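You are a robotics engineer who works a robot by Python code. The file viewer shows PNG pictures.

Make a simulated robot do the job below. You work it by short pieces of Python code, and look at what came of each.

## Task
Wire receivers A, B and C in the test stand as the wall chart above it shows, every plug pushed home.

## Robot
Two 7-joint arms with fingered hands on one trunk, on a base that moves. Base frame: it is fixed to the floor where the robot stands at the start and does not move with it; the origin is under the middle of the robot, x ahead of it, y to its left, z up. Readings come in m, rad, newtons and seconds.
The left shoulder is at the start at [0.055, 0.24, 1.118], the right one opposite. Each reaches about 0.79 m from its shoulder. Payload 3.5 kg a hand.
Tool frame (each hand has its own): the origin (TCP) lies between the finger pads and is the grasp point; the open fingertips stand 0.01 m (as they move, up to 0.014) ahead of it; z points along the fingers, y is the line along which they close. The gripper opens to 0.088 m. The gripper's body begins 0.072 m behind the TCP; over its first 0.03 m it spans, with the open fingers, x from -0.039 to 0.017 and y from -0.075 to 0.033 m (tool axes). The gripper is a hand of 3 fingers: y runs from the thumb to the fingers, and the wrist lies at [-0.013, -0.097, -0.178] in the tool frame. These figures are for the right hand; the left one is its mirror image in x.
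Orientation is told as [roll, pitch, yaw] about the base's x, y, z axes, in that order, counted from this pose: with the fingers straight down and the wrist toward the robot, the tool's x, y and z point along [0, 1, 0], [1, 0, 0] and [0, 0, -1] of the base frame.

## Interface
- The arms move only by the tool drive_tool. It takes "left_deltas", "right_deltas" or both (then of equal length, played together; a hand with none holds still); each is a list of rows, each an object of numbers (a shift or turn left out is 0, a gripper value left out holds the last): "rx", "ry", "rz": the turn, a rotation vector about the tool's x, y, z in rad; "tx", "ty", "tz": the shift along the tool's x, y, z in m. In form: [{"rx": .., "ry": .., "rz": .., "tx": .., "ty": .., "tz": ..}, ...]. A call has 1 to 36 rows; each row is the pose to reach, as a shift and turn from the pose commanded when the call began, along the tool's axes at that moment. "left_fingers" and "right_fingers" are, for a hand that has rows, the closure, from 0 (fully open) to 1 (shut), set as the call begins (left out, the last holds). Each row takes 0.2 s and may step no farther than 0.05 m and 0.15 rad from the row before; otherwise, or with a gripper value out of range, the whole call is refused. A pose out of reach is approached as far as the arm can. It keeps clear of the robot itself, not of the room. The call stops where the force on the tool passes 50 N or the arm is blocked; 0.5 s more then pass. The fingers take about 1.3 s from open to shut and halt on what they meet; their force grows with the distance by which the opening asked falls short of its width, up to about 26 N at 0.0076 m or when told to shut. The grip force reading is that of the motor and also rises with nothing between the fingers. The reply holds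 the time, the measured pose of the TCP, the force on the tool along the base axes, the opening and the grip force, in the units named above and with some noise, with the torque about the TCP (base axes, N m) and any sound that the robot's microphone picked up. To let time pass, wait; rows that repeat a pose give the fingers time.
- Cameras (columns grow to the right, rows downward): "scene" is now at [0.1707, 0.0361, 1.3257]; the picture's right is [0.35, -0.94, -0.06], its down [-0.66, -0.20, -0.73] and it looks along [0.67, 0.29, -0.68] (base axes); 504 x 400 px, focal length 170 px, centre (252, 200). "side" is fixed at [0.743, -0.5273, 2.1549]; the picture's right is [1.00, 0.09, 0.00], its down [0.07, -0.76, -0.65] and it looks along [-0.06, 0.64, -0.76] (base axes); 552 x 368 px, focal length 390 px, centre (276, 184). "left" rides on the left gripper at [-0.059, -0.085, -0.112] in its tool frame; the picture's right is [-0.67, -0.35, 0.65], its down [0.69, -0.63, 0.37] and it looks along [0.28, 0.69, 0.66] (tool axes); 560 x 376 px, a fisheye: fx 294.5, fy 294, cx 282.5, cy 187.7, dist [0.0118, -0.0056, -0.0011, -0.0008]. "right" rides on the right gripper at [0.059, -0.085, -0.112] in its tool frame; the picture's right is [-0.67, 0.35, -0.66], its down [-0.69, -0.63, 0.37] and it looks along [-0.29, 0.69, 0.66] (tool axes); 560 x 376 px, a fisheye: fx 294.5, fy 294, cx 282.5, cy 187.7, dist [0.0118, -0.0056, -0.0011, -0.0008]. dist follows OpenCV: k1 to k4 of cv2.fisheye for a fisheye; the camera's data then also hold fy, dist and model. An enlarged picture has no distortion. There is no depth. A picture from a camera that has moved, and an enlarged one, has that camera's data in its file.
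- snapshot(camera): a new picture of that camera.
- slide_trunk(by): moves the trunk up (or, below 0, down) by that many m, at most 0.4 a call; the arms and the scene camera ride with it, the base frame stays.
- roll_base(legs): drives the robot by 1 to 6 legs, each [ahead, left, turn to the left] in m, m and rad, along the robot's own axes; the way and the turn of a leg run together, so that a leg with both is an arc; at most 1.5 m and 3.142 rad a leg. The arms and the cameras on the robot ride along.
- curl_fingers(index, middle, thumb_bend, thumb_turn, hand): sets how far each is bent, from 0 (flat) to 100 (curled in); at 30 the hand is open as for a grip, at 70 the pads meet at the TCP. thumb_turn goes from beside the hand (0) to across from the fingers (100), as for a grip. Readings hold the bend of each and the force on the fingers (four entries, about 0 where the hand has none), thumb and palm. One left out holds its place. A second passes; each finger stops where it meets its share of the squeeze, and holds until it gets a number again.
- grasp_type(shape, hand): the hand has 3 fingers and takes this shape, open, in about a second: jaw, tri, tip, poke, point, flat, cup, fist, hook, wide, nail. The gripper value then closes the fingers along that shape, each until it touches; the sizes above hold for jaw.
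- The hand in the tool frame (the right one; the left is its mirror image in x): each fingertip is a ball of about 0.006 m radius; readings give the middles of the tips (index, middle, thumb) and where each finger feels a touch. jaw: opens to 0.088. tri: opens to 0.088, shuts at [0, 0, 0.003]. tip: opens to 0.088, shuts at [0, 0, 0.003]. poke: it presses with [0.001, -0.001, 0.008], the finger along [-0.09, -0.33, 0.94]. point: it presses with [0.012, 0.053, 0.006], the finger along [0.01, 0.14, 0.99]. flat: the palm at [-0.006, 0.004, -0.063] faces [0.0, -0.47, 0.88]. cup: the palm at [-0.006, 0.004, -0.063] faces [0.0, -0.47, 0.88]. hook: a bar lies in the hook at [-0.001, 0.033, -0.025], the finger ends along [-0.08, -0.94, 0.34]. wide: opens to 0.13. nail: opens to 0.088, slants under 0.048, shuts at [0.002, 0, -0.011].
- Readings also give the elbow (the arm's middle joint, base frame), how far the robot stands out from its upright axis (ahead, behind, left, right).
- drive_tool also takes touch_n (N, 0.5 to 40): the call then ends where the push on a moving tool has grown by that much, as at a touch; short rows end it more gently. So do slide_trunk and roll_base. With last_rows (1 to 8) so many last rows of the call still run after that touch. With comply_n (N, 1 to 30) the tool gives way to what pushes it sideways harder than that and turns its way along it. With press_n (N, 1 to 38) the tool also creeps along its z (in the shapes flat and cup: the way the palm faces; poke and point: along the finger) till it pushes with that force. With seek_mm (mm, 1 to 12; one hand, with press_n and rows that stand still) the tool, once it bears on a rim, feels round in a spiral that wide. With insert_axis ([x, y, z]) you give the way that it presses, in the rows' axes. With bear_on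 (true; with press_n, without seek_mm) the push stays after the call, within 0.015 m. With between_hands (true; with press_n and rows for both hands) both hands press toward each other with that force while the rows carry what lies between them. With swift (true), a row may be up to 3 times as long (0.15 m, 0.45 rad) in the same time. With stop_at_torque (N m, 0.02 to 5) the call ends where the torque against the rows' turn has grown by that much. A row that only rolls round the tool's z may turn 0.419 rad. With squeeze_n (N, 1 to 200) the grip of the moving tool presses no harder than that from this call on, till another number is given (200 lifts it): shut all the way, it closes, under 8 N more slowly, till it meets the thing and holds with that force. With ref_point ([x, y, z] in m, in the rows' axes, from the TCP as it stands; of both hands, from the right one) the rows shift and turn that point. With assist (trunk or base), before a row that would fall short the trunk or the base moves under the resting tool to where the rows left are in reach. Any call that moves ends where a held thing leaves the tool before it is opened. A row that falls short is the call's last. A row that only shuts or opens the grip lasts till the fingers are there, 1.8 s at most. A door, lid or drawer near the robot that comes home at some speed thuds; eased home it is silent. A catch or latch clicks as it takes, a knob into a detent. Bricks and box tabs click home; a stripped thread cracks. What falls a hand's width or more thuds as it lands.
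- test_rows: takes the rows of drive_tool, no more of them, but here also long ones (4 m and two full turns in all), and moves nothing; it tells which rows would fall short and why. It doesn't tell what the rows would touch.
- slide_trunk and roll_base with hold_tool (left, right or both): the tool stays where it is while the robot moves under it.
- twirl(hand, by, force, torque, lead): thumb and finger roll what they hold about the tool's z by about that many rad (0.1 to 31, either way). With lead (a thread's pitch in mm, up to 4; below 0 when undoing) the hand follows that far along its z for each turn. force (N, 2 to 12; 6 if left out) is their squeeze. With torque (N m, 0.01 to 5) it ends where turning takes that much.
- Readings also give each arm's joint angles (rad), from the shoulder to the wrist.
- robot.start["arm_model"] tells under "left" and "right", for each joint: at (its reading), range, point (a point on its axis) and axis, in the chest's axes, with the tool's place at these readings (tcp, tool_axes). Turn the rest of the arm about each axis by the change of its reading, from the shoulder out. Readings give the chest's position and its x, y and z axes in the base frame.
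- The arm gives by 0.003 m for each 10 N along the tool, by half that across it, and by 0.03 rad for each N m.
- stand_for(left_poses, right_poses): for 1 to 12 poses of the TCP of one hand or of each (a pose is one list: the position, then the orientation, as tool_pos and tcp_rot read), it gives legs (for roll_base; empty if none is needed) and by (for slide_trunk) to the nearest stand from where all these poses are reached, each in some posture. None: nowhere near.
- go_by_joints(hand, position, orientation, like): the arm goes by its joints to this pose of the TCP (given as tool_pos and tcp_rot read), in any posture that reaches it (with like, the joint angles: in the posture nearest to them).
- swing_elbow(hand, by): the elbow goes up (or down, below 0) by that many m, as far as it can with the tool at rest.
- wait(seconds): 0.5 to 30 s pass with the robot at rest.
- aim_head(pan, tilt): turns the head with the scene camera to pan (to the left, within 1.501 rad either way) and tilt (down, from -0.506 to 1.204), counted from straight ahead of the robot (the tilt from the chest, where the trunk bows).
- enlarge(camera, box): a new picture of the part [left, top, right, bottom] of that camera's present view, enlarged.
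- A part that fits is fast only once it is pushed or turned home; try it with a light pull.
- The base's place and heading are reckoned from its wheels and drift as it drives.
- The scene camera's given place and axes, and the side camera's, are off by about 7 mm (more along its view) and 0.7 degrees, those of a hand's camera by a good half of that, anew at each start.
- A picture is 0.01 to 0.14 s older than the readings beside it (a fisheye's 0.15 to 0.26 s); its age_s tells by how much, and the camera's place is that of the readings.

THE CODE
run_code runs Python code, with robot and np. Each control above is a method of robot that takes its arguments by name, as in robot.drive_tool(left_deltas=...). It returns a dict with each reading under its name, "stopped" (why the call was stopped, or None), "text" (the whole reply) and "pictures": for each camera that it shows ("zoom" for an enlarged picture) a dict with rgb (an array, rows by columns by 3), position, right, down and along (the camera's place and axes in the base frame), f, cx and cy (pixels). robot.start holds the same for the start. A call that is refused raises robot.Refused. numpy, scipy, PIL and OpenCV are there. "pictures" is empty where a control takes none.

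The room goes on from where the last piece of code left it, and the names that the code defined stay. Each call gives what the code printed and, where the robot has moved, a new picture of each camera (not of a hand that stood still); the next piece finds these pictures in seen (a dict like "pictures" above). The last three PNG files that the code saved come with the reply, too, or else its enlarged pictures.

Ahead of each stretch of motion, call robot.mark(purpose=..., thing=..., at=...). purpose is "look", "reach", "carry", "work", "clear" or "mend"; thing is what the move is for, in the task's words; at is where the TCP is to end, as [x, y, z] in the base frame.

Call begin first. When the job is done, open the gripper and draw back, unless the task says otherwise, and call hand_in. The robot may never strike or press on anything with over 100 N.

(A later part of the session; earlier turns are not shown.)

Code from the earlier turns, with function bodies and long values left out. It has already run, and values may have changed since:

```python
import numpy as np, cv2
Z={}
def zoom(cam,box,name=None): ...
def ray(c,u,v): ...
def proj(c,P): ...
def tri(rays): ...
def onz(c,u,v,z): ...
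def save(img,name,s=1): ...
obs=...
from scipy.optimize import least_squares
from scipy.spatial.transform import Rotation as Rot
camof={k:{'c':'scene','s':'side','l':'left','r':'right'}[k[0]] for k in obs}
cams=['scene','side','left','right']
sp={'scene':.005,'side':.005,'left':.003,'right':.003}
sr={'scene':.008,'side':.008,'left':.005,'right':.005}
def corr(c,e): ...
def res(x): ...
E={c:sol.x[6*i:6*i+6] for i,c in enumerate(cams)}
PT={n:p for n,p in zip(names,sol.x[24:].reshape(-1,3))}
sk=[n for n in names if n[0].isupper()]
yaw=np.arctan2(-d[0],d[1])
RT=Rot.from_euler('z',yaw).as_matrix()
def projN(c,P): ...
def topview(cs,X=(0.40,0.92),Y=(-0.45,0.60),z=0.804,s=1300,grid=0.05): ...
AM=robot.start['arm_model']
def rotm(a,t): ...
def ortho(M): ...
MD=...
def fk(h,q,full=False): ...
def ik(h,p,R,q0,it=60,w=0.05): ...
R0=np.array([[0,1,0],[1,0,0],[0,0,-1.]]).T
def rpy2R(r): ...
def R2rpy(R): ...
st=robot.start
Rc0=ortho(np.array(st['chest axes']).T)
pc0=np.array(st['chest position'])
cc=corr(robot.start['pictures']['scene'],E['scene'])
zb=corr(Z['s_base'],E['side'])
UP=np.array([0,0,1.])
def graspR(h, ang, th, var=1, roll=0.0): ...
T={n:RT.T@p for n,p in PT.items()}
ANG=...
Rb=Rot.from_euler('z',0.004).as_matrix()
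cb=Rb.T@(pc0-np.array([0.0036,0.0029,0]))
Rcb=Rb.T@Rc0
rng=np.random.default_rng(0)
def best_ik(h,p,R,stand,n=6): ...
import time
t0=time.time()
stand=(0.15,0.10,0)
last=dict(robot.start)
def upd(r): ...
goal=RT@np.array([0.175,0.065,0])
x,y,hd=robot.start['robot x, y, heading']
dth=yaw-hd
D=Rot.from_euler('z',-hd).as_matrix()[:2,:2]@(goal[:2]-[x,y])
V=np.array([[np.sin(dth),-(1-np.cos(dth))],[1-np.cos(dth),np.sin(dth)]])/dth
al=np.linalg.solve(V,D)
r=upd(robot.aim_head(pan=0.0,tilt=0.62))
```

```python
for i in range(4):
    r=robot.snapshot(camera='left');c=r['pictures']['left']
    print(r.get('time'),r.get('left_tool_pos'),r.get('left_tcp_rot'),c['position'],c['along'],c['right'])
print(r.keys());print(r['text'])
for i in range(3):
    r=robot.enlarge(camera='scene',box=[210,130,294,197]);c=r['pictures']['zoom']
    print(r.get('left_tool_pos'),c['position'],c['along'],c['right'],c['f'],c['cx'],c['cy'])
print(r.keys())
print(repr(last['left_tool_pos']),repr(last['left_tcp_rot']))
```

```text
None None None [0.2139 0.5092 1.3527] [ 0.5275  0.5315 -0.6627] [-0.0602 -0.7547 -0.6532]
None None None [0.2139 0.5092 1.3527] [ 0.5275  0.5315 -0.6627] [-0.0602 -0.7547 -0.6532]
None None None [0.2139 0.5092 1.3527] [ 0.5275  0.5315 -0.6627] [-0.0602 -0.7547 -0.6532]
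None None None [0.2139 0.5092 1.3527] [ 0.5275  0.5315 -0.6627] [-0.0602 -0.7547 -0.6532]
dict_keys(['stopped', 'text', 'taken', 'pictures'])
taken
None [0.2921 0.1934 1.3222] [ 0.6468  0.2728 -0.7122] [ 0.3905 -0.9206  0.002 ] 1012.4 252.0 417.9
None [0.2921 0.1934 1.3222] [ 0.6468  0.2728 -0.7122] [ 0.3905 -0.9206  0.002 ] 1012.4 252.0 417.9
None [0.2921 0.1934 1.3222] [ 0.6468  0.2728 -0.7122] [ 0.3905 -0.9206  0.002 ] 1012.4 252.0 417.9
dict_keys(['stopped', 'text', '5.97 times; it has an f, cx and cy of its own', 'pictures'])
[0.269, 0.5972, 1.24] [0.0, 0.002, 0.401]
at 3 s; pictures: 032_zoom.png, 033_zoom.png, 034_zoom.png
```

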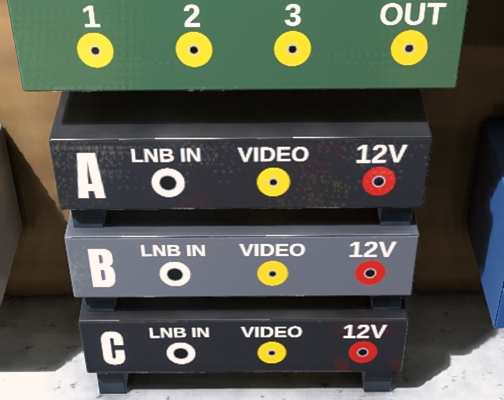

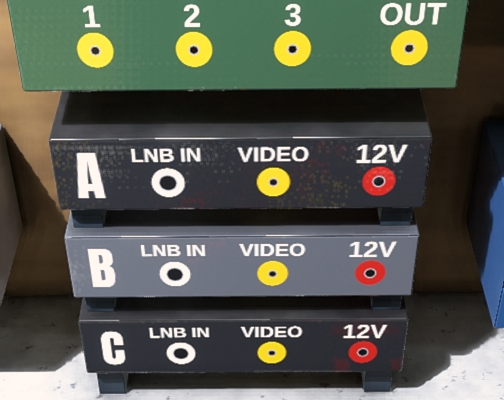

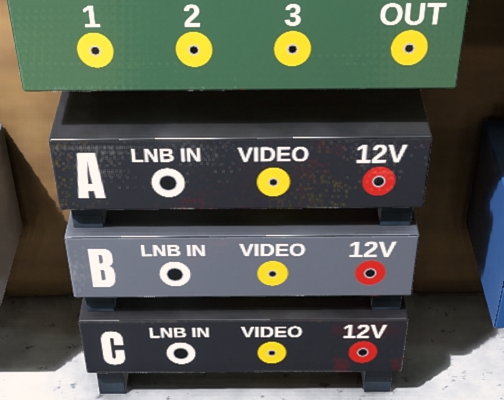

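```python
SK={n:T[n].copy() for n in sk}
for n in SK: SK[n][0]=0.872
TF=dict(yaw=yaw,t=np.zeros(3))   # odometry frame = Rz(yaw)@table+t
TF0=dict(yaw=yaw,t=np.zeros(3))  # true start frame (for the fixed side camera)
def Rz(a): return Rot.from_euler('z',a).as_matrix()
def toT(c,cam):
    tf=TF0 if cam=='side' else TF
    c=corr(c,E[cam]);R=Rz(tf['yaw']).T
    c['position']=R@(c['position']-tf['t'])
    for k in('right','down','along'): c[k]=R@c[k]
    c['cam']=cam
    return c
def samp(c,P,interp=cv2.INTER_LINEAR):
    uv=(projN(c,P)-0.5).astype(np.float32)
    return cv2.remap(np.asarray(c['rgb']),uv[...,0],uv[...,1],interp)
def zoom_at(cam,full,P,rad=0.03):
    # full: whole picture in table frame; returns raw zoom around table point P
    uv=proj(full,P);dist=np.linalg.norm(P-full['position']);H,W=full['rgb'].shape[:2]
    hw=max(rad/dist*full['f'],{'scene':33,'side':30}.get(cam,45))
    if not(4<uv[0]<W-4 and 4<uv[1]<H-4) or (P-full['position'])@full['along']<0.01: return None
    box=[max(0,uv[0]-hw),max(0,uv[1]-hw),min(W,uv[0]+hw),min(H,uv[1]+hw)]
    return zoom(cam,box)
def colour_of(n): return 'w' if n[0]=='D' or n[1]=='L' else 'r' if n[0]=='P' or n[1]=='P' else 'y'
def score(im,col):
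    im=im.astype(float);R,G,B=im[...,0],im[...,1],im[...,2]
    if col=='y': return np.minimum(R,G)-B
    if col=='r': return R-np.maximum(G,B)
    return np.minimum(np.minimum(R,G),B)
RR={'y':0.0099,'w':0.0099,'r':0.0099}
def find_ring(c,n,P=None,search=0.016):
    P=SK[n] if P is None else P;col=colour_of(n);s=0.0003;m=int((search+0.014)/s)
    g=np.arange(-m,m+1)*s;yy,zz=np.meshgrid(-g,-g)
    im=samp(c,np.stack([np.full_like(yy,P[0]),P[1]+yy,P[2]+zz],-1));sc=score(im,col).astype(np.float32)
    k=int(0.0135/s);gg=np.hypot(*np.meshgrid(np.arange(-k,k+1),np.arange(-k,k+1)))*s
    tp=((gg<0.0098)&(gg>{'w':0.005,'r':0.004,'y':0.003}[col])).astype(np.float32)
    cc=cv2.matchTemplate(sc,tp,cv2.TM_CCOEFF_NORMED);i,j=np.unravel_index(cc.argmax(),cc.shape);q=cc.max()
    cy,cz=P[1]-g[j+k],P[2]-g[i+k]
    an=np.linspace(0,2*np.pi,72,endpoint=False);rs=np.arange(0.0072,0.0122,0.0001)
    for it in range(2):
        Q=np.stack([np.full((72,len(rs)),P[0]),cy+np.outer(np.cos(an),rs),cz+np.outer(np.sin(an),rs)],-1)
        pr=cv2.GaussianBlur(score(samp(c,Q),col),(0,0),sigmaX=2.5,sigmaY=0.5);gr=-np.gradient(pr,axis=1)
        rr=rs[gr.argmax(1)];A=np.c_[np.ones(72),np.cos(an),np.sin(an),np.cos(2*an),np.sin(2*an)];w=np.ones(72)
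        for _ in range(6):
            x=np.linalg.lstsq(np.vstack([A*w[:,None],[0,0,0,2,0],[0,0,0,0,2]]),np.r_[rr*w,0,0],rcond=None)[0];e=rr-A@x;w=1/(1+(e/0.0003)**2)
        cy+=x[1];cz+=x[2]
    return np.array([P[0],cy,cz]),q,x[0],np.mean(np.abs(e)<0.0004),im
VIEWS=[]
def survey(cam,socks=None,store=True,show=None,search=0.016,verbose=True):
    raw=robot.snapshot(camera=cam)['pictures'][cam];full=toT(raw,cam);o={};ims=[]
    for n in (socks or SK):
        z=zoom_at(cam,full,SK[n])
        if z is None: continue
        c=toT(z,cam);P,q,rad,inl,im=find_ring(c,n,search=search)
        ok=q>0.72 and inl>0.7 and 0.0088<rad<0.0108
        if ok:
            d=P-c['position'];d=np.array([d@c['right'],d@c['down'],d@c['along']]);o[n]=d/np.linalg.norm(d)
        if verbose: print(cam,n,np.round((P-SK[n])[1:]*1000,1),'q %.2f r %.1f in %.2f'%(q,rad*1000,inl),ok)
    v=dict(cam=cam,raw={k:x for k,x in raw.items() if k!='rgb'},o=o,epoch=EPOCH)
    if store and len(o): VIEWS.append(v)
    return v
EPOCH=1
for cam in ['scene','left','right']: survey(cam)
save(np.zeros((8,8,3)),'a.png')
```

```text
scene AL [9.8 0.4] q 0.93 r 10.2 in 1.00 True
scene AP [9.5 1.5] q 0.94 r 10.1 in 1.00 True
scene AV [9.6 0.9] q 0.94 r 10.2 in 1.00 True
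scene BL [ 9.8 -0.3] q 0.87 r 10.2 in 1.00 True
scene BP [9.9 1.8] q 0.94 r 10.0 in 1.00 True
scene BV [9.8 0.8] q 0.94 r 9.9 in 1.00 True
scene CL [ 9.6 -0.7] q 0.92 r 10.2 in 1.00 True
scene CP [9.7 1.5] q 0.93 r 10.2 in 1.00 True
scene CV [9.6 0.3] q 0.93 r 10.0 in 1.00 True
scene D1 [13.5 -3.8] q 0.67 r 10.3 in 1.00 False
scene D2 [12.  -2.7] q 0.67 r 10.2 in 1.00 False
scene D3 [11.5 -2.2] q 0.70 r 10.3 in 1.00 False
scene MI [10.6  2.3] q 0.95 r 10.1 in 1.00 True
scene P1 [10.4  2.5] q 0.91 r 10.0 in 1.00 True
scene P2 [10.7  2.4] q 0.92 r 9.9 in 1.00 True
scene P3 [11.3  3.1] q 0.92 r 9.9 in 1.00 True
scene S1 [9.8 0.6] q 0.95 r 10.3 in 1.00 True
scene S2 [9.8 1. ] q 0.94 r 10.3 in 1.00 True
scene S3 [9.7 1.4] q 0.94 r 10.3 in 1.00 True
scene SO [9.9 1.9] q 0.94 r 10.2 in 1.00 True
left AL [10.6  2.3] q 0.95 r 10.0 in 1.00 True
left BL [10.4  1.9] q 0.88 r 10.0 in 1.00 True
left BP [12.   4.3] q 0.95 r 9.9 in 1.00 True
left BV [11.2  3.5] q 0.95 r 9.9 in 1.00 True
left CL [9.9 2. ] q 0.95 r 10.0 in 1.00 True
left CP [11.7  4.6] q 0.93 r 10.0 in 1.00 True
left CV [10.7  3.2] q 0.95 r 10.0 in 1.00 True
left D1 [10.6 -2.1] q 0.68 r 10.1 in 1.00 False
left D2 [ 9.9 -0.8] q 0.69 r 10.0 in 1.00 False
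left D3 [10.  -0.2] q 0.69 r 10.1 in 1.00 False
right AL [10.2  0.9] q 0.93 r 10.2 in 1.00 True
right AP [11.  3.] q 0.95 r 10.1 in 1.00 True
right AV [10.6  2. ] q 0.95 r 10.1 in 1.00 True
right BL [10.1  0.3] q 0.88 r 10.1 in 1.00 True
right BP [11.1  3.5] q 0.94 r 9.9 in 1.00 True
right BV [10.7  2. ] q 0.95 r 10.1 in 1.00 True
right CL [ 9.8 -0.1] q 0.92 r 10.3 in 1.00 True
right CP [10.8  3.4] q 0.93 r 10.1 in 1.00 True
right CV [10.1  1.5] q 0.94 r 10.1 in 1.00 True
right D1 [12.8 -5.6] q 0.70 r 10.2 in 1.00 False
right D2 [11.5 -4.1] q 0.71 r 10.2 in 1.00 False
right D3 [11.1 -3.1] q 0.69 r 10.2 in 1.00 False
right MI [ 3.9 -0.4] q 0.11 r 9.6 in 0.29 False
right P1 [12.8  5.3] q 0.91 r 9.9 in 1.00 True
right P2 [18.2 -5.7] q 0.36 r 10.4 in 0.44 False
right P3 [17.1 10. ] q 0.15 r 9.4 in 0.32 False
right S1 [10.3  0.7] q 0.96 r 10.1 in 1.00 True
right S2 [10.8  1.5] q 0.96 r 10.1 in 1.00 True
right S3 [11.1  2.2] q 0.93 r 10.0 in 0.85 True
right SO [17.8  2.6] q 0.38 r 9.9 in 0.46 False
at 3 s; pictures: a.png
```

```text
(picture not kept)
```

```python
def survey(cam,socks=None,store=True,search=0.010,verbose=False):
    raw=robot.snapshot(camera=cam)['pictures'][cam];full=toT(raw,cam);o={};txt=''
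    for n in (socks or SK):
        if n in DONE: continue
        z=zoom_at(cam,full,SK[n])
        if z is None: continue
        c=toT(z,cam);P,q,rad,inl,im=find_ring(c,n,search=search)
        ok=q>(0.55 if n[0]=='D' else 0.75) and inl>0.85 and 0.0093<rad<0.0108
        if ok:
            d=P-c['position'];d=np.array([d@c['right'],d@c['down'],d@c['along']]);o[n]=d/np.linalg.norm(d)
            txt+=' %s(%.1f,%.1f)'%(n,*((P-SK[n])[1:]*1000))
    if verbose: print(cam,txt)
    v=dict(cam=cam,raw={k:x for k,x in raw.items() if k!='rgb'},o=o,epoch=EPOCH)
    if store and len(o): VIEWS.append(v)
    return v
DONE=set();VIEWS=[]
for cam in ['scene','left','right']: survey(cam,search=0.016)
for cam in cams:
    o={}
    for k,ob in obs.items():
        if camof[k]==cam:
            for n,uv in ob.items():
                if n in SK:
                    d=np.array([(uv[0]/2-Z[k]['cx'])/Z[k]['f'],(uv[1]/2-Z[k]['cy'])/Z[k]['f'],1]);o[n]=d/np.linalg.norm(d)
    VIEWS.append(dict(cam=cam,raw={k:x for k,x in robot.start['pictures'][cam].items() if k!='rgb'},o=o,epoch=0,sig=0.0008))
def layout(g):
    o={}
    for i,a in enumerate('CBA'):
        for j,b in enumerate('PVL'): o[a+b]=(0.0486+(j-1)*g[0],g[1]+i*g[2])
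    for i in range(3):
        o['D%d'%(i+1)]=(g[3]-i*g[4],g[5]);o['P%d'%(i+1)]=(g[6]-i*g[4],g[7]);o['S%d'%(i+1)]=(g[8]-i*g[4],g[9])
    o['SO']=(g[10],g[9]);o['MI']=(g[11],g[12])
    return {n:np.array([0.872,*v]) for n,v in o.items()}
G=np.array([0.065,0.848,0.07,0.391,0.055,0.898,-0.145,0.898,0.1486,1.072,-0.026,-0.15,1.037])
TFS={0:np.array([yaw,0,0]),1:np.array([yaw,0,0])}
def bundle(verbose=True):
    global G,SK,TF,TF0
    eps=sorted(TFS);nv=len(VIEWS)
    Ms=[ortho(np.array([v['raw']['right'],v['raw']['down'],v['raw']['along']]).T) for v in VIEWS]
    def un(x): return x[:13],{c:x[13+6*i:19+6*i] for i,c in enumerate(cams)},{e:x[37+3*i:40+3*i] for i,e in enumerate(eps)},x[37+3*len(eps):].reshape(-1,6)
    def f(x):
        g,Ee,tf,pv=un(x);L=layout(g);r=[]
        for v,M,e6 in zip(VIEWS,Ms,pv):
            e=Ee[v['cam']]+e6;t=tf[0 if v['cam']=='side' else v['epoch']]
            pos=v['raw']['position']+M@e[:3];MM=M@Rot.from_rotvec(e[3:]).as_matrix()
            P=np.array([L[n] for n in v['o']])@Rz(t[0]).T+[t[1],t[2],0]
            d=(P-pos)@MM;d/=np.linalg.norm(d,axis=1)[:,None]
            r.append(((d-np.array(list(v['o'].values())))/v.get('sig',0.0004)).ravel());r.append(e6/[.0005,.0005,.0005,.001,.001,.001])
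        for c in cams: r.append(Ee[c][:3]/sp[c]/[1,1,2]);r.append(Ee[c][3:]/sr[c])
        return np.concatenate(r)
    x0=np.r_[G,np.concatenate([E[c] for c in cams]),np.concatenate([TFS[e] for e in eps]),np.zeros(6*nv)]
    s=least_squares(f,x0,loss='soft_l1',x_scale=0.001)
    g,Ee,tf,pv=un(s.x);G=g;E.update(Ee);TFS.update(tf);SK=layout(G)
    TF=dict(yaw=tf[EPOCH][0],t=np.array([*tf[EPOCH][1:],0]));TF0=dict(yaw=tf[0][0],t=np.array([*tf[0][1:],0]))
    if verbose:
        sd=np.sqrt(np.diag(np.linalg.inv(s.jac.T@s.jac)))
        print('G',G);print('E',E);print('TF',TFS,'rms',np.std(s.fun));print('sd',np.round(sd[:43]*1000,1));print('view',np.round(pv*1000,1))
bundle()
save(np.zeros((8,8,3)),'a.png')
```

```text
G [ 0.065   0.848   0.0699  0.3933  0.055   0.898  -0.1463  0.898   0.1486
  1.0728 -0.0263 -0.1512  1.0378]
E {'scene': array([-0.0005,  0.0062, -0.0125,  0.0071, -0.0089,  0.0034]), 'side': array([-0.0041,  0.0008, -0.0029, -0.0008, -0.0039, -0.0005]), 'left': array([-0.0011, -0.0021,  0.0067,  0.0043, -0.0078,  0.0021]), 'right': array([-0.0018, -0.0018, -0.0041, -0.0003, -0.0023, -0.0054])}
TF {0: array([0.3938, 0.0024, 0.0053]), 1: array([0.4072, 0.003 , 0.0032])} rms 0.34603906420845604
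sd [0.5 6.4 0.6 2.8 0.4 6.  1.6 6.  0.8 4.9 0.6 1.6 5.1 2.3 3.1 3.6 2.8 2.8
 2.6 5.5 3.9 8.4 2.6 3.4 4.1 2.4 2.8 3.9 3.2 2.3 2.5 2.6 2.3 3.5 2.6 2.1
 2.5 3.7 5.4 3.5 3.6 4.8 2.8]
view [[-0.   0.   0.2  0.1 -0.   0. ]
 [ 0.   0.1 -0.1 -0.1  0.2  0.2]
 [ 0.   0.   0.1  0.2  0.3  0.1]
 [ 0.   0.  -0.2 -0.  -0.1 -0. ]
 [-0.   0.  -0.  -0.  -0.1 -0. ]
 [-0.1 -0.2  0.1  0.3 -0.4 -0.1]
 [-0.1 -0.  -0.1 -0.2 -0.4 -0.3]]
at 3 s; pictures: a.png
```

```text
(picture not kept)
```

```python
DIM={'y':dict(R=0.006,L=0.026,Rp=0.0016,Lp=0.013),'w':dict(R=0.007,L=0.026,Rp=0.00475,Lp=0.009),'r':dict(R=0.0055,L=0.026,Rp=0.00275,Lp=0.010)}
MAT=0.800
def basis(d):
    a=np.cross(d,UP if abs(d[2])<0.9 else [1,0,0]);a/=np.linalg.norm(a);return a,np.cross(a,d)
def circ(p,d,s,r,n=48):
    a,b=basis(d);t=np.linspace(0,2*np.pi,n,endpoint=False);return p+s*d+r*(np.outer(np.cos(t),a)+np.outer(np.sin(t),b))
def outline(c,p,d,col):
    # silhouette samples of the body: (s,phi) pairs
    m=DIM[col];a,b=basis(d);v=c['position']-p;va,vb=v@a,v@b;h=np.hypot(va,vb);f0=np.arctan2(vb,va);df=np.arccos(min(1,m['R']/h))
    out=[]
    for sg in(1,-1):
        for s in np.linspace(-m['L']+0.0015,-0.0015,20): out.append((s,f0+sg*df,0))
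    for s,nrm,kind in((0,1,1),(-m['L'],-1,2)):
        facing=((c['position']-(p+s*d))@d)*nrm>0
        ph=np.linspace(df+0.25,2*np.pi-df-0.25,12) if facing else np.linspace(-df+0.25,df-0.25,12)
        for f in ph: out.append((s,f0+f,kind))
    return np.array(out)
def pts3(p,d,col,o,R=None,L=None):
    a,b=basis(d);R=R or DIM[col]['R'];s=o[:,0]*((L or DIM[col]['L'])/DIM[col]['L'])
    return p+np.outer(s,d)+R*(np.outer(np.cos(o[:,1]),a)+np.outer(np.sin(o[:,1]),b))
def hullmask(c,rings):
    uv=projN(c,np.vstack(rings)).astype(np.float32);return cv2.convexHull(uv)
def cscore(im,col):
    im=im.astype(np.float32);R,G_,B=im[...,0],im[...,1],im[...,2]
    if col=='y': return (np.minimum(R,G_)-B)/(np.minimum(R,G_)+40)
    if col=='r': return (R-np.maximum(G_,B))/(R+40)
    return np.minimum(np.minimum(R,G_),B)/220.
def edges(c,p,d,col,win):
    m=DIM[col];o=outline(c,p,d,col);uv=projN(c,pts3(p,d,col,o))
    o2=o.copy();side=o[:,2]==0;o2[side,0]+=1e-4;o2[~side,1]+=0.01
    tg=projN(c,pts3(p,d,col,o2))-uv;tg/=np.linalg.norm(tg,axis=1)[:,None]+1e-12;n=np.c_[tg[:,1],-tg[:,0]]
    cen=proj(c,p-d*m['L']/2);n*=np.sign(((uv-cen)*n).sum(1))[:,None]
    ppm=c['f']/((p-c['position'])@c['along'])
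    hb=hullmask(c,[circ(p,d,-m['L'],0.0048),circ(p,d,-m['L']-0.012,0.0036)]);hp=hullmask(c,[circ(p,d,0,m['Rp']+.0005),circ(p,d,m['Lp'],m['Rp']+.0005)])
    front=(c['position']-p)@d>0
    keep=np.array([cv2.pointPolygonTest(hb,tuple(map(float,q)),False)<0 and not((front or col=='w') and cv2.pointPolygonTest(hp,tuple(map(float,q)),False)>=0 and front) for q in uv])
    if '_sc'+col not in c: c['_sc'+col]=cv2.GaussianBlur(cscore(np.asarray(c['rgb']),col),(0,0),0.8)
    W=max(2.5,win*ppm);ts=np.arange(-W-2,W+2.01,0.25);Q=(uv[:,None]+ts[None,:,None]*n[:,None]-0.5).astype(np.float32)
    pr=cv2.remap(c['_sc'+col],Q[...,0],Q[...,1],cv2.INTER_LINEAR,borderMode=cv2.BORDER_REPLICATE)
    g=(pr[:,:-12]-pr[:,12:]);tt=ts[6:-6];gw=g*np.exp(-0.5*(tt/(1.3*W))**2);j=gw.argmax(1);st=g[np.arange(len(j)),j]
    keep&=(st>(0.07 if col=='w' else 0.12))&(j>0)&(j<len(tt)-1)
    return o[keep],(uv+tt[j][:,None]*n)[keep],n[keep],ppm
def dirof(az,el): return np.array([np.cos(az)*np.cos(el),np.sin(az)*np.cos(el),np.sin(el)])
def fit_plug(views,p,d,col,sig=(.005,.005,.005,.2,.2),wins=(.003,.002,.001,.0006,.0005),extra=None,dims=False,verbose=True):
    x0=np.r_[p,np.arctan2(d[1],d[0]),np.arcsin(d[2]),DIM[col]['R'],DIM[col]['L']];x=x0.copy();sg=np.r_[sig,[1e-3,2e-3] if dims else [1e-6,1e-6]]
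    for win in wins:
        ed=[edges(c,x[:3],dirof(x[3],x[4]),col,win) for c in views]
        def f(x):
            dd=dirof(x[3],x[4]);r=[]
            for c,(o,q,n,ppm) in zip(views,ed):
                if len(o): r.append(((projN(c,pts3(x[:3],dd,col,o,x[5],x[6]))-q)*n).sum(1)/ppm/max(0.0002,win/4))
            r=np.concatenate(r);r=np.sign(r)*np.sqrt(np.log1p(r*r))*0.6
            return np.r_[r,(x-x0)/sg,extra(x[:3],dd) if extra else []]
        s=least_squares(f,x,x_scale=np.r_[.001,.001,.001,.05,.05,sg[5:]]);x=s.x
    sd=np.sqrt(np.diag(np.linalg.inv(s.jac.T@s.jac)))
    if verbose: print('fit p',x[:3],'az %.1f el %.1f'%(np.degrees(x[3]),np.degrees(x[4])),'n',[len(e[0]) for e in ed],'sd mm',np.round(sd[:3]*1000,2),'deg',np.round(np.degrees(sd[3:5]),1),x[5:] if dims else '')
    return x[:3],dirof(x[3],x[4]),ed
def overlay(c,p,d,col,ed=None,size=520,rad=0.035,sock=None,marks=None):
    m=DIM[col];cen=proj(c,p-d*0.008);ppm=c['f']/((p-c['position'])@c['along']);k=size/2/(rad*ppm)
    A=np.array([[k,0,size/2-k*(cen[0]-0.5)],[0,k,size/2-k*(cen[1]-0.5)]]);im=cv2.warpAffine(np.asarray(c['rgb']),A,(size,size),flags=cv2.INTER_CUBIC)
    im=(255*(im/255.)**0.75).astype(np.uint8)
    t=lambda uv:np.round(((uv-cen)*k+size/2)*16).astype(np.int32)
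    cv2.polylines(im,[t(hullmask(c,[circ(p,d,0,m['R']),circ(p,d,-m['L'],m['R'])])[:,0])],True,(0,255,255),1,cv2.LINE_AA,4)
    cv2.polylines(im,[t(hullmask(c,[circ(p,d,0,m['Rp']),circ(p,d,m['Lp'],m['Rp'])])[:,0])],True,(0,255,0),1,cv2.LINE_AA,4)
    if ed is not None:
        for q in ed[1]: cv2.circle(im,tuple(int(a) for a in t(q)),24,(255,0,255),-1,cv2.LINE_AA,4)
    if sock is not None: cv2.polylines(im,[t(projN(c,circ(SK[sock],np.array([1.,0,0]),0,0.0101)))],True,(80,160,255),1,cv2.LINE_AA,4)
    for q in (marks if marks is not None else []): cv2.drawMarker(im,tuple(int(a//16) for a in t(proj(c,q))),(255,128,0),cv2.MARKER_CROSS,10,1)
    return im
def view_at(cam,P,rad=0.04):
    full=toT(robot.snapshot(camera=cam)['pictures'][cam],cam);z=zoom_at(cam,full,P,rad)
    return None if z is None else toT(z,cam)
PL={}
for n in ANG:
    d=dirof(ANG[n],0);PL[n]=(np.array([T[n][0],T[n][1],MAT+DIM[n[0]]['R']])+0.013*d,d)
ims=[]
for n in ['w2a','y2a','r1a']:
    p,d=PL[n];vs=[view_at(c,p-0.013*d) for c in['scene','left','right','side']];vs=[v for v in vs if v is not None]
    row=[]
    for v in vs:
        pp,dd,ed=fit_plug([v],p,d,n[0],sig=(.005,.005,1e-5,.2,1e-4),wins=(.005,.003,.002,.001,.0006),dims=True);row.append(overlay(v,pp,dd,n[0],ed[0],size=340))
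    ims.append(np.hstack(row))
save(np.vstack(ims),'a.png')
```

```text
fit p [0.6871 0.2318 0.807 ] az -118.8 el 0.0 n [47] sd mm [0.26 0.47 0.01] deg [0.5 0. ] [0.0069 0.0252]
fit p [0.688  0.2327 0.807 ] az -118.9 el 0.0 n [50] sd mm [0.13 0.15 0.01] deg [0.5 0. ] [0.0068 0.0256]
fit p [0.6884 0.2333 0.807 ] az -118.4 el 0.0 n [50] sd mm [0.14 0.19 0.01] deg [0.4 0. ] [0.0069 0.0246]
fit p [0.6885 0.2301 0.807 ] az -118.3 el 0.0 n [48] sd mm [0.86 1.57 0.01] deg [0.6 0. ] [0.0069 0.0246]
fit p [0.562 0.268 0.806] az 90.5 el -0.0 n [56] sd mm [0.13 0.15 0.01] deg [0.5 0. ] [0.0061 0.0256]
fit p [0.5627 0.2691 0.806 ] az 91.1 el 0.0 n [54] sd mm [0.11 0.12 0.01] deg [0.4 0. ] [0.0061 0.0257]
fit p [0.5625 0.2691 0.806 ] az 90.9 el -0.0 n [56] sd mm [0.11 0.12 0.01] deg [0.4 0. ] [0.0064 0.0263]
fit p [0.5626 0.2659 0.806 ] az 91.5 el -0.0 n [56] sd mm [0.12 0.18 0.01] deg [0.5 0. ] [0.0062 0.025 ]
fit p [0.6558 0.1478 0.8055] az 40.0 el -0.0 n [56] sd mm [0.15 0.14 0.01] deg [0.5 0. ] [0.0061 0.0252]
fit p [0.6565 0.1487 0.8055] az 39.6 el -0.0 n [56] sd mm [0.11 0.14 0.01] deg [0.5 0. ] [0.0059 0.0261]
fit p [0.6565 0.148  0.8055] az 39.4 el -0.0 n [56] sd mm [0.13 0.13 0.01] deg [0.4 0. ] [0.0061 0.026 ]
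fit p [0.6565 0.1462 0.8055] az 39.0 el -0.0 n [56] sd mm [0.15 0.15 0.01] deg [0.5 0. ] [0.0061 0.0257]
at 3 s; pictures: a.png
```

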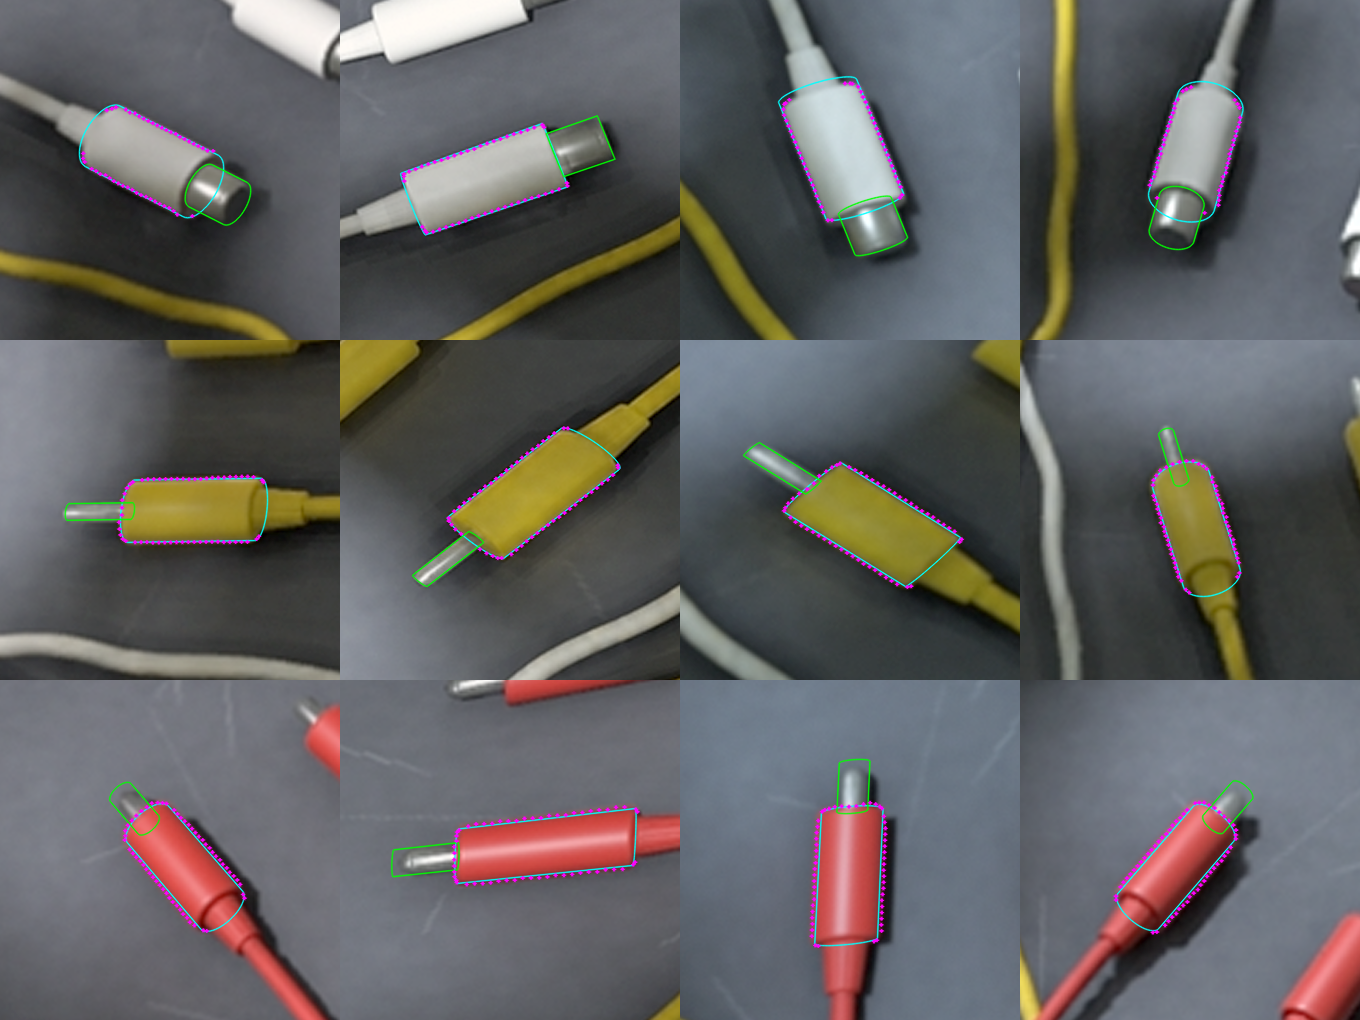

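```python
from scipy.spatial.transform import Slerp
DIM['w']['L']=0.0255;DIM['y']['L']=0.0255;DIM['r']['L']=0.0255;DIM['r']['R']=0.0056
def T2O(p,R=None):
    Q=Rz(TF['yaw']);return (Q@p+TF['t']) if R is None else (Q@p+TF['t'],Q@R)
def O2T(p,R=None):
    Q=Rz(TF['yaw']).T;return Q@(np.array(p)-TF['t']) if R is None else (Q@(np.array(p)-TF['t']),Q@R)
def pose(h): return O2T(last[h+'_tool_pos'],rpy2R(last[h+'_tcp_rot']))
def chest(): return O2T(last['chest position'],ortho(np.array(last['chest axes']).T))
def ikT(h,p,R,q0,it=30):
    pc,Rc=chest();return ik(h,Rc.T@(p-pc),Rc.T@R,q0,it=it)
def bodyT(h,q):
    pc,Rc=chest();p,R,P,A=fk(h,q,True);return P@Rc.T+pc
def follow(h,q,poses,n=5):
    out=[]
    for (p0,Ra),(p1,Rb_) in zip(poses[:-1],poses[1:]):
        sl=Slerp([0,1],Rot.from_matrix([Ra,Rb_]));mm=9;ee=0
        for s in np.linspace(0,1,n+1)[1:]:
            q,e,m=ikT(h,p0+(p1-p0)*s,sl(s).as_matrix(),q,it=16);mm=min(mm,m);ee=max(ee,e)
        out.append((q.copy(),ee,mm))
    return out
def pickpose(h,n,var,th,back=0.016):
    p,d=PL[n];return p-back*d,graspR(h,np.arctan2(d[1],d[0]),th,var)
def sockpose(h,s,var,th,roll=0,off=0.016): return SK[s]-[off,0,0],graspR(h,0,th,var,roll)
print('chest',chest())
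a1,a2=np.radians(42),np.radians(30)
seqL=[pickpose('left','w2a',1,a1),sockpose('left','CL',1,a1,-0.55),pickpose('left','y4a',1,a1),sockpose('left','BV',1,a1,-0.7),pickpose('left','y3a',2,a2),sockpose('left','AV',2,a2),pickpose('left','w1a',2,a2),sockpose('left','BL',2,a2),pickpose('left','y4b',1,a1),sockpose('left','S1',1,a1,-0.3),pickpose('left','w2b',1,a1),sockpose('left','D1',1,a1)]
seqR=[pickpose('right','r3a',2,a2),sockpose('right','CP',2,a2),pickpose('right','r3b',2,a2),sockpose('right','P1',2,a2),pickpose('right','y2b',2,a2),sockpose('right','CV',2,a2),pickpose('right','r1b',2,a2),sockpose('right','BP',2,a2),pickpose('right','r2b',2,a2),sockpose('right','P3',2,a2),pickpose('right','w3b',2,a2),sockpose('right','AL',2,a2)]
for h,seq in(('left',seqL),('right',seqR)):
    found={}
    for i in range(24):
        q0=np.array([0.5,0.5,0,1.3,0,0,0])+rng.normal(size=7)*np.array([.3,.3,.4,.2,1.7,1.5,1.7])
        q,e,m=ikT(h,*seq[0],q0,it=60)
        if e<0.002:
            key=tuple(np.sign(q[4:]).astype(int))
            if key not in found or m>found[key][1]: found[key]=(q,m)
    for key,(q,m) in found.items():
        o=follow(h,q,seq);print(h,key,np.round(q,2),round(m,2))
        for qq,e,mm in o: print('     ',np.round(qq,2),'err %.3f m %.2f'%(e,mm),'elbow',np.round(bodyT(h,qq)[3],2))
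```

```text
.23  0.37  1.14 -0.07 -2.19  2.67] err 0.000 m 0.17 elbow [0.51 0.15 1.05]
      [ 0.75  0.42  0.01  1.18  1.78 -1.69  0.29] err 0.000 m 0.21 elbow [0.43 0.39 0.9 ]
      [ 0.91  0.08  0.28  1.36 -0.21 -1.62  2.17] err 0.000 m 0.48 elbow [0.46 0.29 0.91]
left (np.int64(1), np.int64(1), np.int64(1)) [ 1.54 -0.19  2.05  1.46  1.68  2.39  0.96] 0.21
      [ 2.97 -0.4   2.57  1.9   2.86 -0.72  2.97] err 0.909 m 0.00 elbow [0.33 0.04 1.31]
      [ 1.57 -0.18  2.08  1.4   2.3   1.63  1.77] err 0.537 m 0.00 elbow [0.52 0.18 1.04]
      [ 1.94 -0.4   1.9   1.17  1.39  1.18  3.  ] err 0.574 m 0.00 elbow [0.48 0.1  1.12]
      [ 1.51 -0.35  1.97  1.94  2.44  1.26  0.78] err 0.355 m 0.00 elbow [0.49 0.15 1.02]
      [ 2.03 -0.32  2.04  0.96  1.82  1.54  0.59] err 0.039 m 0.00 elbow [0.49 0.11 1.15]
      [ 2.25 -0.4   2.57  1.99  0.77  2.18 -1.86] err 0.235 m 0.00 elbow [0.46 0.08 1.18]
      [ 1.86 -0.3   1.96  1.05  1.93  1.61  0.38] err 0.109 m 0.00 elbow [0.5  0.13 1.11]
      [ 1.54 -0.06  2.07  1.14  2.3   1.47  1.9 ] err 0.000 m 0.14 elbow [0.53 0.22 1.04]
      [ 1.73 -0.4   1.05  1.22  1.26  1.79  3.  ] err 0.416 m 0.00 elbow [0.49 0.11 1.09]
      [ 1.1  -0.14  1.18  1.2   2.38  2.4   1.47] err 0.297 m 0.00 elbow [0.48 0.23 0.94]
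      [ 2.09 -0.04  2.57  1.37  2.82 -0.16  2.65] err 0.100 m 0.00 elbow [0.52 0.17 1.19]
left (np.int64(1), np.int64(-1), np.int64(-1)) [ 1.6  -0.16  2.15  1.45  0.2  -2.32 -0.49] 0.24
      [ 2.01 -0.4   2.44  1.09 -1.81 -0.63  2.12] err 0.085 m 0.00 elbow [0.48 0.09 1.13]
      [ 1.5  -0.22  1.96  1.4   0.22 -1.66 -0.31] err 0.045 m 0.00 elbow [0.51 0.18 1.02]
      [ 2.17 -0.4   2.47  1.06 -1.67 -0.81  2.21] err 0.083 m 0.00 elbow [0.47 0.08 1.17]
      [ 1.52 -0.35  1.98  1.94 -0.01 -1.26 -1.67] err 0.053 m 0.00 elbow [0.49 0.15 1.02]
      [ 2.02 -0.33  2.02  0.96 -0.4  -1.55 -1.64] err 0.056 m 0.00 elbow [0.49 0.11 1.15]
      [ 1.99 -0.4   2.4   2.   -0.33 -2.68 -3.  ] err 0.285 m 0.00 elbow [0.48 0.09 1.12]
      [ 1.82 -0.32  1.88  1.05 -0.18 -1.65 -1.76] err 0.103 m 0.00 elbow [0.5  0.13 1.1 ]
      [ 1.44 -0.1   1.85  1.14  0.17 -1.52 -0.26] err 0.000 m 0.13 elbow [0.52 0.22 1.01]
      [ 2.3  -0.4   2.16  1.16 -1.73 -1.16  2.12] err 0.121 m 0.00 elbow [0.45 0.08 1.2 ]
      [ 1.58 -0.11  2.1   1.2   0.11 -2.18 -0.48] err 0.041 m 0.00 elbow [0.52 0.2  1.04]
      [ 1.81 -0.31  2.08  1.37 -1.61 -0.46  1.37] err 0.019 m 0.00 elbow [0.5  0.13 1.09]
right (np.int64(1), np.int64(-1), np.int64(1)) [ 0.89  0.73 -0.65  1.42  0.69 -1.54  0.88] 1.1
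      [ 1.26  0.52 -0.84  0.95  1.76 -1.   -1.08] err 0.000 m 0.91 elbow [ 0.52 -0.24  1.02]
      [ 1.07  0.7  -0.84  1.16  0.74 -1.41  0.9 ] err 0.000 m 1.06 elbow [ 0.49 -0.31  1.  ]
      [ 1.22  0.78 -0.73  1.02  2.   -1.2  -1.19] err 0.000 m 0.86 elbow [ 0.5  -0.32  1.04]
      [ 1.59 -0.35 -0.52  0.03  2.05 -1.95 -2.12] err 0.014 m 0.00 elbow [0.47 0.02 1.07]
      [ 0.22  2.57  1.53  0.03  1.42 -1.5  -3.  ] err 1.782 m 0.00 elbow [ 0.23 -0.32  1.38]
      [ 2.97  2.57  2.09  0.03  1.76 -1.22 -3.  ] err 2.268 m 0.00 elbow [ 0.19 -0.44  1.02]
      [ 2.97  2.57  2.22  0.03  1.64 -1.13 -3.  ] err 1.785 m 0.00 elbow [ 0.19 -0.44  1.02]
      [ 2.97  2.57  2.47  0.03  1.68 -0.94 -3.  ] err 1.652 m 0.00 elbow [ 0.2  -0.44  1.02]
      [ 2.97  2.57  2.43  0.03  1.51 -1.   -3.  ] err 1.614 m 0.00 elbow [ 0.2  -0.44  1.02]
      [ 2.97  2.57  2.46  0.03  1.47 -1.05 -3.  ] err 1.613 m 0.00 elbow [ 0.2  -0.44  1.02]
      [ 2.97  2.57  2.57  0.03  1.62 -0.89 -3.  ] err 1.800 m 0.00 elbow [ 0.2  -0.44  1.03]
right (np.int64(-1), np.int64(-1), np.int64(-1)) [ 0.79 -0.03  0.38  1.41 -0.06 -1.42 -0.01] 0.37
      [ 1.11  0.21 -0.12  0.94  1.28 -1.41 -1.1 ] err 0.000 m 0.43 elbow [ 0.5  -0.18  0.97]
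      [ 0.89  0.31 -0.08  1.15  0.23 -1.45  0.43] err 0.000 m 0.69 elbow [ 0.46 -0.23  0.92]
      [ 1.1   0.54 -0.19  1.01  1.66 -1.55 -1.11] err 0.000 m 0.78 elbow [ 0.5  -0.28  0.99]
      [ 1.59 -0.35 -0.44  0.03  1.96 -1.95 -2.12] err 0.014 m 0.00 elbow [0.47 0.02 1.07]
      [ 0.28  2.57  1.58  0.03  1.41 -1.23 -3.  ] err 1.984 m 0.00 elbow [ 0.22 -0.32  1.38]
      [ 2.97  2.57  2.14  0.03  1.74 -1.18 -3.  ] err 2.191 m 0.00 elbow [ 0.19 -0.44  1.02]
      [ 2.97  2.57  2.27  0.03  1.62 -1.09 -3.  ] err 1.775 m 0.00 elbow [ 0.19 -0.44  1.02]
      [ 2.97  2.57  2.51  0.03  1.68 -0.93 -3.  ] err 1.644 m 0.00 elbow [ 0.2  -0.44  1.03]
      [ 2.97  2.57  2.45  0.03  1.5  -0.98 -3.  ] err 1.609 m 0.00 elbow [ 0.2  -0.44  1.02]
      [ 2.97  2.57  2.48  0.03  1.47 -1.04 -3.  ] err 1.607 m 0.00 elbow [ 0.2  -0.44  1.03]
      [ 2.97  2.57  2.57  0.03  1.61 -0.89 -3.  ] err 1.802 m 0.00 elbow [ 0.2  -0.44  1.03]
right (np.int64(1), np.int64(1), np.int64(1)) [ 0.84 -0.13  0.54  1.41  2.21  1.35  2.24] 0.27
      [ 1.33 -0.24  1.04  0.95  2.57  1.68  0.62] err 0.000 m 0.15 elbow [ 0.5  -0.07  1.  ]
      [ 1.24 -0.27  1.2   1.17  1.94  0.96  2.2 ] err 0.000 m 0.01 elbow [ 0.48 -0.07  0.97]
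      [ 1.44 -0.06  1.3   1.03  2.26  2.05  0.25] err 0.000 m 0.12 elbow [ 0.52 -0.11  1.03]
      [ 1.5  -0.4   0.94  0.35  2.26  2.22 -0.43] err 0.092 m 0.00 elbow [ 0.48 -0.01  1.04]
      [ 1.53 -0.35  1.43  0.84  2.35  1.46  0.65] err 0.089 m 0.00 elbow [ 0.49 -0.03  1.03]
      [ 0.82 -0.4   0.32  1.39  2.6   2.39  0.05] err 0.141 m 0.00 elbow [ 0.4  -0.04  0.9 ]
      [ 1.48 -0.27  1.16  1.05  2.36  1.86  0.56] err 0.000 m 0.01 elbow [ 0.5  -0.05  1.03]
      [ 0.63  0.77 -0.38  1.9   2.86  2.86 -0.84] err 0.354 m 0.00 elbow [ 0.39 -0.36  0.93]
      [1.45 0.23 1.43 0.79 2.19 2.08 0.09] err 0.305 m 0.00 elbow [ 0.54 -0.19  1.05]
      [ 1.95 -0.4   2.57  2.34  2.59  1.47  0.1 ] err 0.066 m 0.00 elbow [0.48 0.02 1.11]
      [ 2.06 -0.32  2.12  0.79  1.79  1.38  0.76] err 0.150 m 0.00 elbow [0.49 0.01 1.16]
right (np.int64(-1), np.int64(1), np.int64(-1)) [ 1.73  0.88 -2.13  1.43 -2.61  0.99 -2.14] 0.25
      [ 1.88  0.48 -2.42  0.94 -2.42 -0.54 -2.19] err 0.000 m 0.15 elbow [ 0.55 -0.19  1.17]
      [ 1.7   0.76 -2.13  1.16 -2.42  0.91 -2.26] err 0.000 m 0.19 elbow [ 0.53 -0.28  1.14]
      [ 1.92  0.78 -2.41  1.02 -2.53 -0.75 -2.15] err 0.000 m 0.09 elbow [ 0.53 -0.27  1.2 ]
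      [ 1.75 -0.22 -2.26  0.36 -2.53 -1.69 -2.28] err 0.015 m 0.18 elbow [ 0.49 -0.01  1.07]
      [ 1.89  0.32 -2.43  0.84 -2.46 -0.51 -2.05] err 0.000 m 0.14 elbow [ 0.55 -0.14  1.15]
      [ 1.91  0.45 -2.26  1.4  -2.55 -0.58 -2.64] err 0.000 m 0.21 elbow [ 0.55 -0.17  1.17]
      [ 2.04  0.54 -2.45  1.04 -2.48 -0.58 -2.05] err 0.000 m 0.12 elbow [ 0.54 -0.19  1.22]
      [ 2.01  0.86 -2.57  1.88 -2.86 -1.02 -3.  ] err 0.073 m 0.00 elbow [ 0.51 -0.29  1.23]
      [ 1.77  0.91 -2.32  0.79 -2.58 -1.05 -2.09] err 0.001 m 0.00 elbow [ 0.51 -0.31  1.17]
      [ 1.26  1.45 -1.69  2.43 -2.86  1.42 -2.4 ] err 0.242 m 0.00 elbow [ 0.39 -0.44  1.13]
      [ 1.84  0.18 -1.27  0.27 -1.38  1.09 -3.  ] err 0.615 m 0.00 elbow [ 0.54 -0.09  1.15]
right (np.int64(-1), np.int64(-1), np.int64(1)) [ 0.77  0.03  0.3   1.41 -0.   -1.45  0.06] 0.43
      [ 1.11  0.23 -0.16  0.94  1.31 -1.39 -1.1 ] err 0.000 m 0.48 elbow [ 0.5  -0.19  0.97]
      [ 0.89  0.33 -0.11  1.15  0.26 -1.45  0.45] err 0.000 m 0.71 elbow [ 0.46 -0.24  0.92]
      [ 1.1   0.56 -0.22  1.01  1.67 -1.53 -1.11] err 0.000 m 0.80 elbow [ 0.5  -0.28  1.  ]
      [ 1.59 -0.35 -0.44  0.03  1.97 -1.95 -2.12] err 0.014 m 0.00 elbow [0.47 0.02 1.07]
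      [ 0.29  2.57  1.62  0.03  1.36 -1.17 -3.  ] err 1.968 m 0.00 elbow [ 0.21 -0.32  1.38]
      [ 2.97  2.57  2.22  0.03  1.72 -1.12 -3.  ] err 2.032 m 0.00 elbow [ 0.19 -0.44  1.02]
      [ 2.97  2.57  2.33  0.03  1.61 -1.05 -3.  ] err 1.763 m 0.00 elbow [ 0.19 -0.44  1.02]
      [ 2.97  2.57  2.55  0.03  1.67 -0.91 -3.  ] err 1.634 m 0.00 elbow [ 0.2  -0.44  1.03]
      [ 2.97  2.57  2.48  0.03  1.5  -0.97 -3.  ] err 1.603 m 0.00 elbow [ 0.2  -0.44  1.03]
      [ 2.97  2.57  2.5   0.03  1.47 -1.03 -3.  ] err 1.600 m 0.00 elbow [ 0.2  -0.44  1.03]
      [ 2.97  2.57  2.57  0.03  1.61 -0.89 -3.  ] err 1.802 m 0.00 elbow [ 0.2  -0.44  1.03]
at 3 s; pictures: none, as the robot has not moved
```

```python
for q0 in ([0.9,0.6,-0.6,1.4,0.7,-1.5,0.9],[0.9,0.6,0.6,1.4,-0.7,1.5,-0.9],[0.9,0.6,0.6,1.4,-0.7,-1.5,-0.9]):
    q,e,m=ikT('left',*seqL[0],q0,it=40);print(np.round(q,2),round(e,3),round(m,2))
    for qq,e,mm in follow('left',q,seqL): print('     ',np.round(qq,2),'err %.3f m %.2f'%(e,mm),'elbow',np.round(bodyT('left',qq)[3],2))
q,e,m=ikT('right',*seqR[0],[0.9,0.7,-0.65,1.4,0.7,-1.5,0.9])
for qq,e,mm in follow('right',q,seqR[:4]+seqR[5:]): print('  R   ',np.round(qq,2),'err %.3f m %.2f'%(e,mm),'elbow',np.round(bodyT('right',qq)[3],2))
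print(chest())
```

```text
[ 0.59  0.66 -0.21  1.44  1.89 -1.39  0.34] 0.0 0.97
      [ 1.06 -0.24  0.17  1.07 -0.05 -1.67  2.77] err 0.000 m 0.16 elbow [0.46 0.18 0.94]
      [ 0.62  0.56 -0.14  1.38  1.26 -1.04  0.79] err 0.000 m 0.25 elbow [0.4  0.43 0.9 ]
      [ 1.25 -0.33  0.29  1.04 -0.   -1.76  2.86] err 0.000 m 0.07 elbow [0.47 0.15 0.99]
      [ 0.29  0.84 -0.12  1.91  0.72 -1.48  0.5 ] err 0.000 m 0.17 elbow [0.3  0.51 0.92]
      [ 1.45  0.35 -0.56  0.95  1.56 -1.36 -0.72] err 0.000 m 0.57 elbow [0.55 0.29 1.07]
      [ 0.86  0.71 -0.91  1.92  2.38 -1.9  -1.54] err 0.000 m 0.48 elbow [0.45 0.44 0.95]
      [ 1.28  0.48 -0.62  1.04  1.62 -1.25 -0.87] err 0.000 m 0.53 elbow [0.53 0.35 1.03]
      [ 0.8   0.65 -0.34  1.12  1.43 -0.88  0.67] err 0.000 m 0.93 elbow [0.44 0.44 0.94]
      [ 1.49 -0.23  0.37  1.14 -0.07 -2.19  2.67] err 0.000 m 0.17 elbow [0.51 0.15 1.05]
      [ 0.75  0.42  0.01  1.18  1.78 -1.69  0.29] err 0.000 m 0.21 elbow [0.43 0.39 0.9 ]
      [ 0.91  0.08  0.28  1.36 -0.21 -1.62  2.17] err 0.000 m 0.48 elbow [0.46 0.29 0.91]
[ 0.72  0.92 -0.62  1.42 -1.56  1.03 -3.  ] 0.174 0.0
      [ 1.66  0.44 -1.69  1.09 -2.44  1.31 -0.27] err 0.020 m 0.00 elbow [0.55 0.3  1.11]
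      [ 1.34  1.1  -1.7   1.4  -2.22  0.02 -1.46] err 0.005 m 0.00 elbow [0.47 0.5  1.09]
      [ 1.8   0.39 -1.66  1.06 -2.25  1.29 -0.25] err 0.000 m 0.07 elbow [0.55 0.27 1.15]
      [ 1.55  1.44 -2.02  1.95 -2.86  0.99 -2.15] err 0.091 m 0.00 elbow [0.41 0.55 1.17]
      [ 2.2   0.37 -2.53  0.95 -2.46 -0.64 -1.77] err 0.032 m 0.00 elbow [0.53 0.25 1.25]
      [ 2.04  0.58 -2.42  1.91 -2.86 -0.82 -3.  ] err 0.004 m 0.00 elbow [0.54 0.32 1.22]
      [ 2.05  0.51 -2.45  1.04 -2.47 -0.55 -2.04] err 0.000 m 0.04 elbow [0.54 0.3  1.22]
      [ 1.57  0.92 -2.12  1.13 -2.02 -0.27 -1.21] err 0.000 m 0.18 elbow [0.51 0.44 1.12]
      [ 2.14  0.57 -1.84  1.16 -2.21  1.66 -0.69] err 0.000 m 0.15 elbow [0.53 0.29 1.26]
      [ 1.66  0.87 -2.29  1.2  -2.34 -0.83 -0.99] err 0.000 m 0.28 elbow [0.52 0.43 1.14]
      [ 1.74  0.93 -1.96  1.38 -2.68  1.43 -0.54] err 0.042 m 0.00 elbow [0.52 0.43 1.17]
[ 1.6  -0.16  2.15  1.45  0.2  -2.31 -0.5 ] 0.0 0.24
      [ 2.01 -0.4   2.44  1.09 -1.81 -0.63  2.12] err 0.085 m 0.00 elbow [0.48 0.09 1.13]
      [ 1.5  -0.22  1.96  1.4   0.22 -1.66 -0.31] err 0.045 m 0.00 elbow [0.51 0.18 1.02]
      [ 2.17 -0.4   2.47  1.06 -1.67 -0.81  2.21] err 0.083 m 0.00 elbow [0.47 0.08 1.17]
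      [ 1.52 -0.35  1.98  1.94 -0.01 -1.26 -1.67] err 0.053 m 0.00 elbow [0.49 0.15 1.02]
      [ 2.02 -0.33  2.02  0.96 -0.4  -1.55 -1.64] err 0.056 m 0.00 elbow [0.49 0.11 1.15]
      [ 1.99 -0.4   2.4   2.   -0.33 -2.68 -3.  ] err 0.285 m 0.00 elbow [0.48 0.09 1.12]
      [ 1.82 -0.32  1.88  1.05 -0.18 -1.65 -1.76] err 0.103 m 0.00 elbow [0.5  0.13 1.1 ]
      [ 1.44 -0.1   1.85  1.14  0.17 -1.52 -0.26] err 0.000 m 0.13 elbow [0.52 0.22 1.01]
      [ 2.3  -0.4   2.16  1.16 -1.73 -1.16  2.12] err 0.121 m 0.00 elbow [0.45 0.08 1.2 ]
      [ 1.58 -0.11  2.1   1.2   0.11 -2.18 -0.48] err 0.041 m 0.00 elbow [0.52 0.2  1.04]
      [ 1.81 -0.31  2.08  1.37 -1.61 -0.46  1.37] err 0.019 m 0.00 elbow [0.5  0.13 1.09]
  R    [ 1.26  0.52 -0.85  0.95  1.76 -1.   -1.08] err 0.000 m 0.91 elbow [ 0.52 -0.24  1.02]
  R    [ 1.08  0.71 -0.85  1.16  0.75 -1.4   0.91] err 0.000 m 1.07 elbow [ 0.49 -0.31  1.  ]
  R    [ 1.22  0.78 -0.74  1.02  2.01 -1.2  -1.19] err 0.000 m 0.85 elbow [ 0.5  -0.32  1.05]
  R    [ 1.28  0.32 -0.72  0.83  1.56 -1.04 -1.02] err 0.000 m 0.72 elbow [ 0.53 -0.19  1.01]
  R    [ 0.98  0.38 -0.74  1.4   1.84 -1.42 -1.27] err 0.000 m 0.76 elbow [ 0.48 -0.23  0.94]
  R    [ 1.25  0.47 -0.53  1.04  1.61 -1.31 -0.9 ] err 0.000 m 0.82 elbow [ 0.52 -0.23  1.02]
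  R    [ 0.74  1.02 -0.79  1.89  2.57 -2.01 -1.78] err 0.000 m 0.29 elbow [ 0.39 -0.4   0.99]
  R    [ 1.14  0.74 -0.29  0.78  1.94 -1.56 -1.36] err 0.000 m 0.27 elbow [ 0.49 -0.32  1.03]
  R    [ 0.13  0.87 -0.29  2.33  0.66 -1.58  0.63] err 0.000 m 0.19 elbow [ 0.25 -0.4   0.91]
  R    [ 1.55  0.24 -0.62  0.79  1.54 -1.28 -0.75] err 0.000 m 0.27 elbow [ 0.54 -0.14  1.09]
(array([0.1894, 0.061 , 1.1227]), array([[ 0.9849,  0.0055,  0.173 ],
       [-0.0057,  1.    ,  0.0009],
       [-0.173 , -0.0019,  0.9849]]))
at 3 s; pictures: none, as the robot has not moved
```

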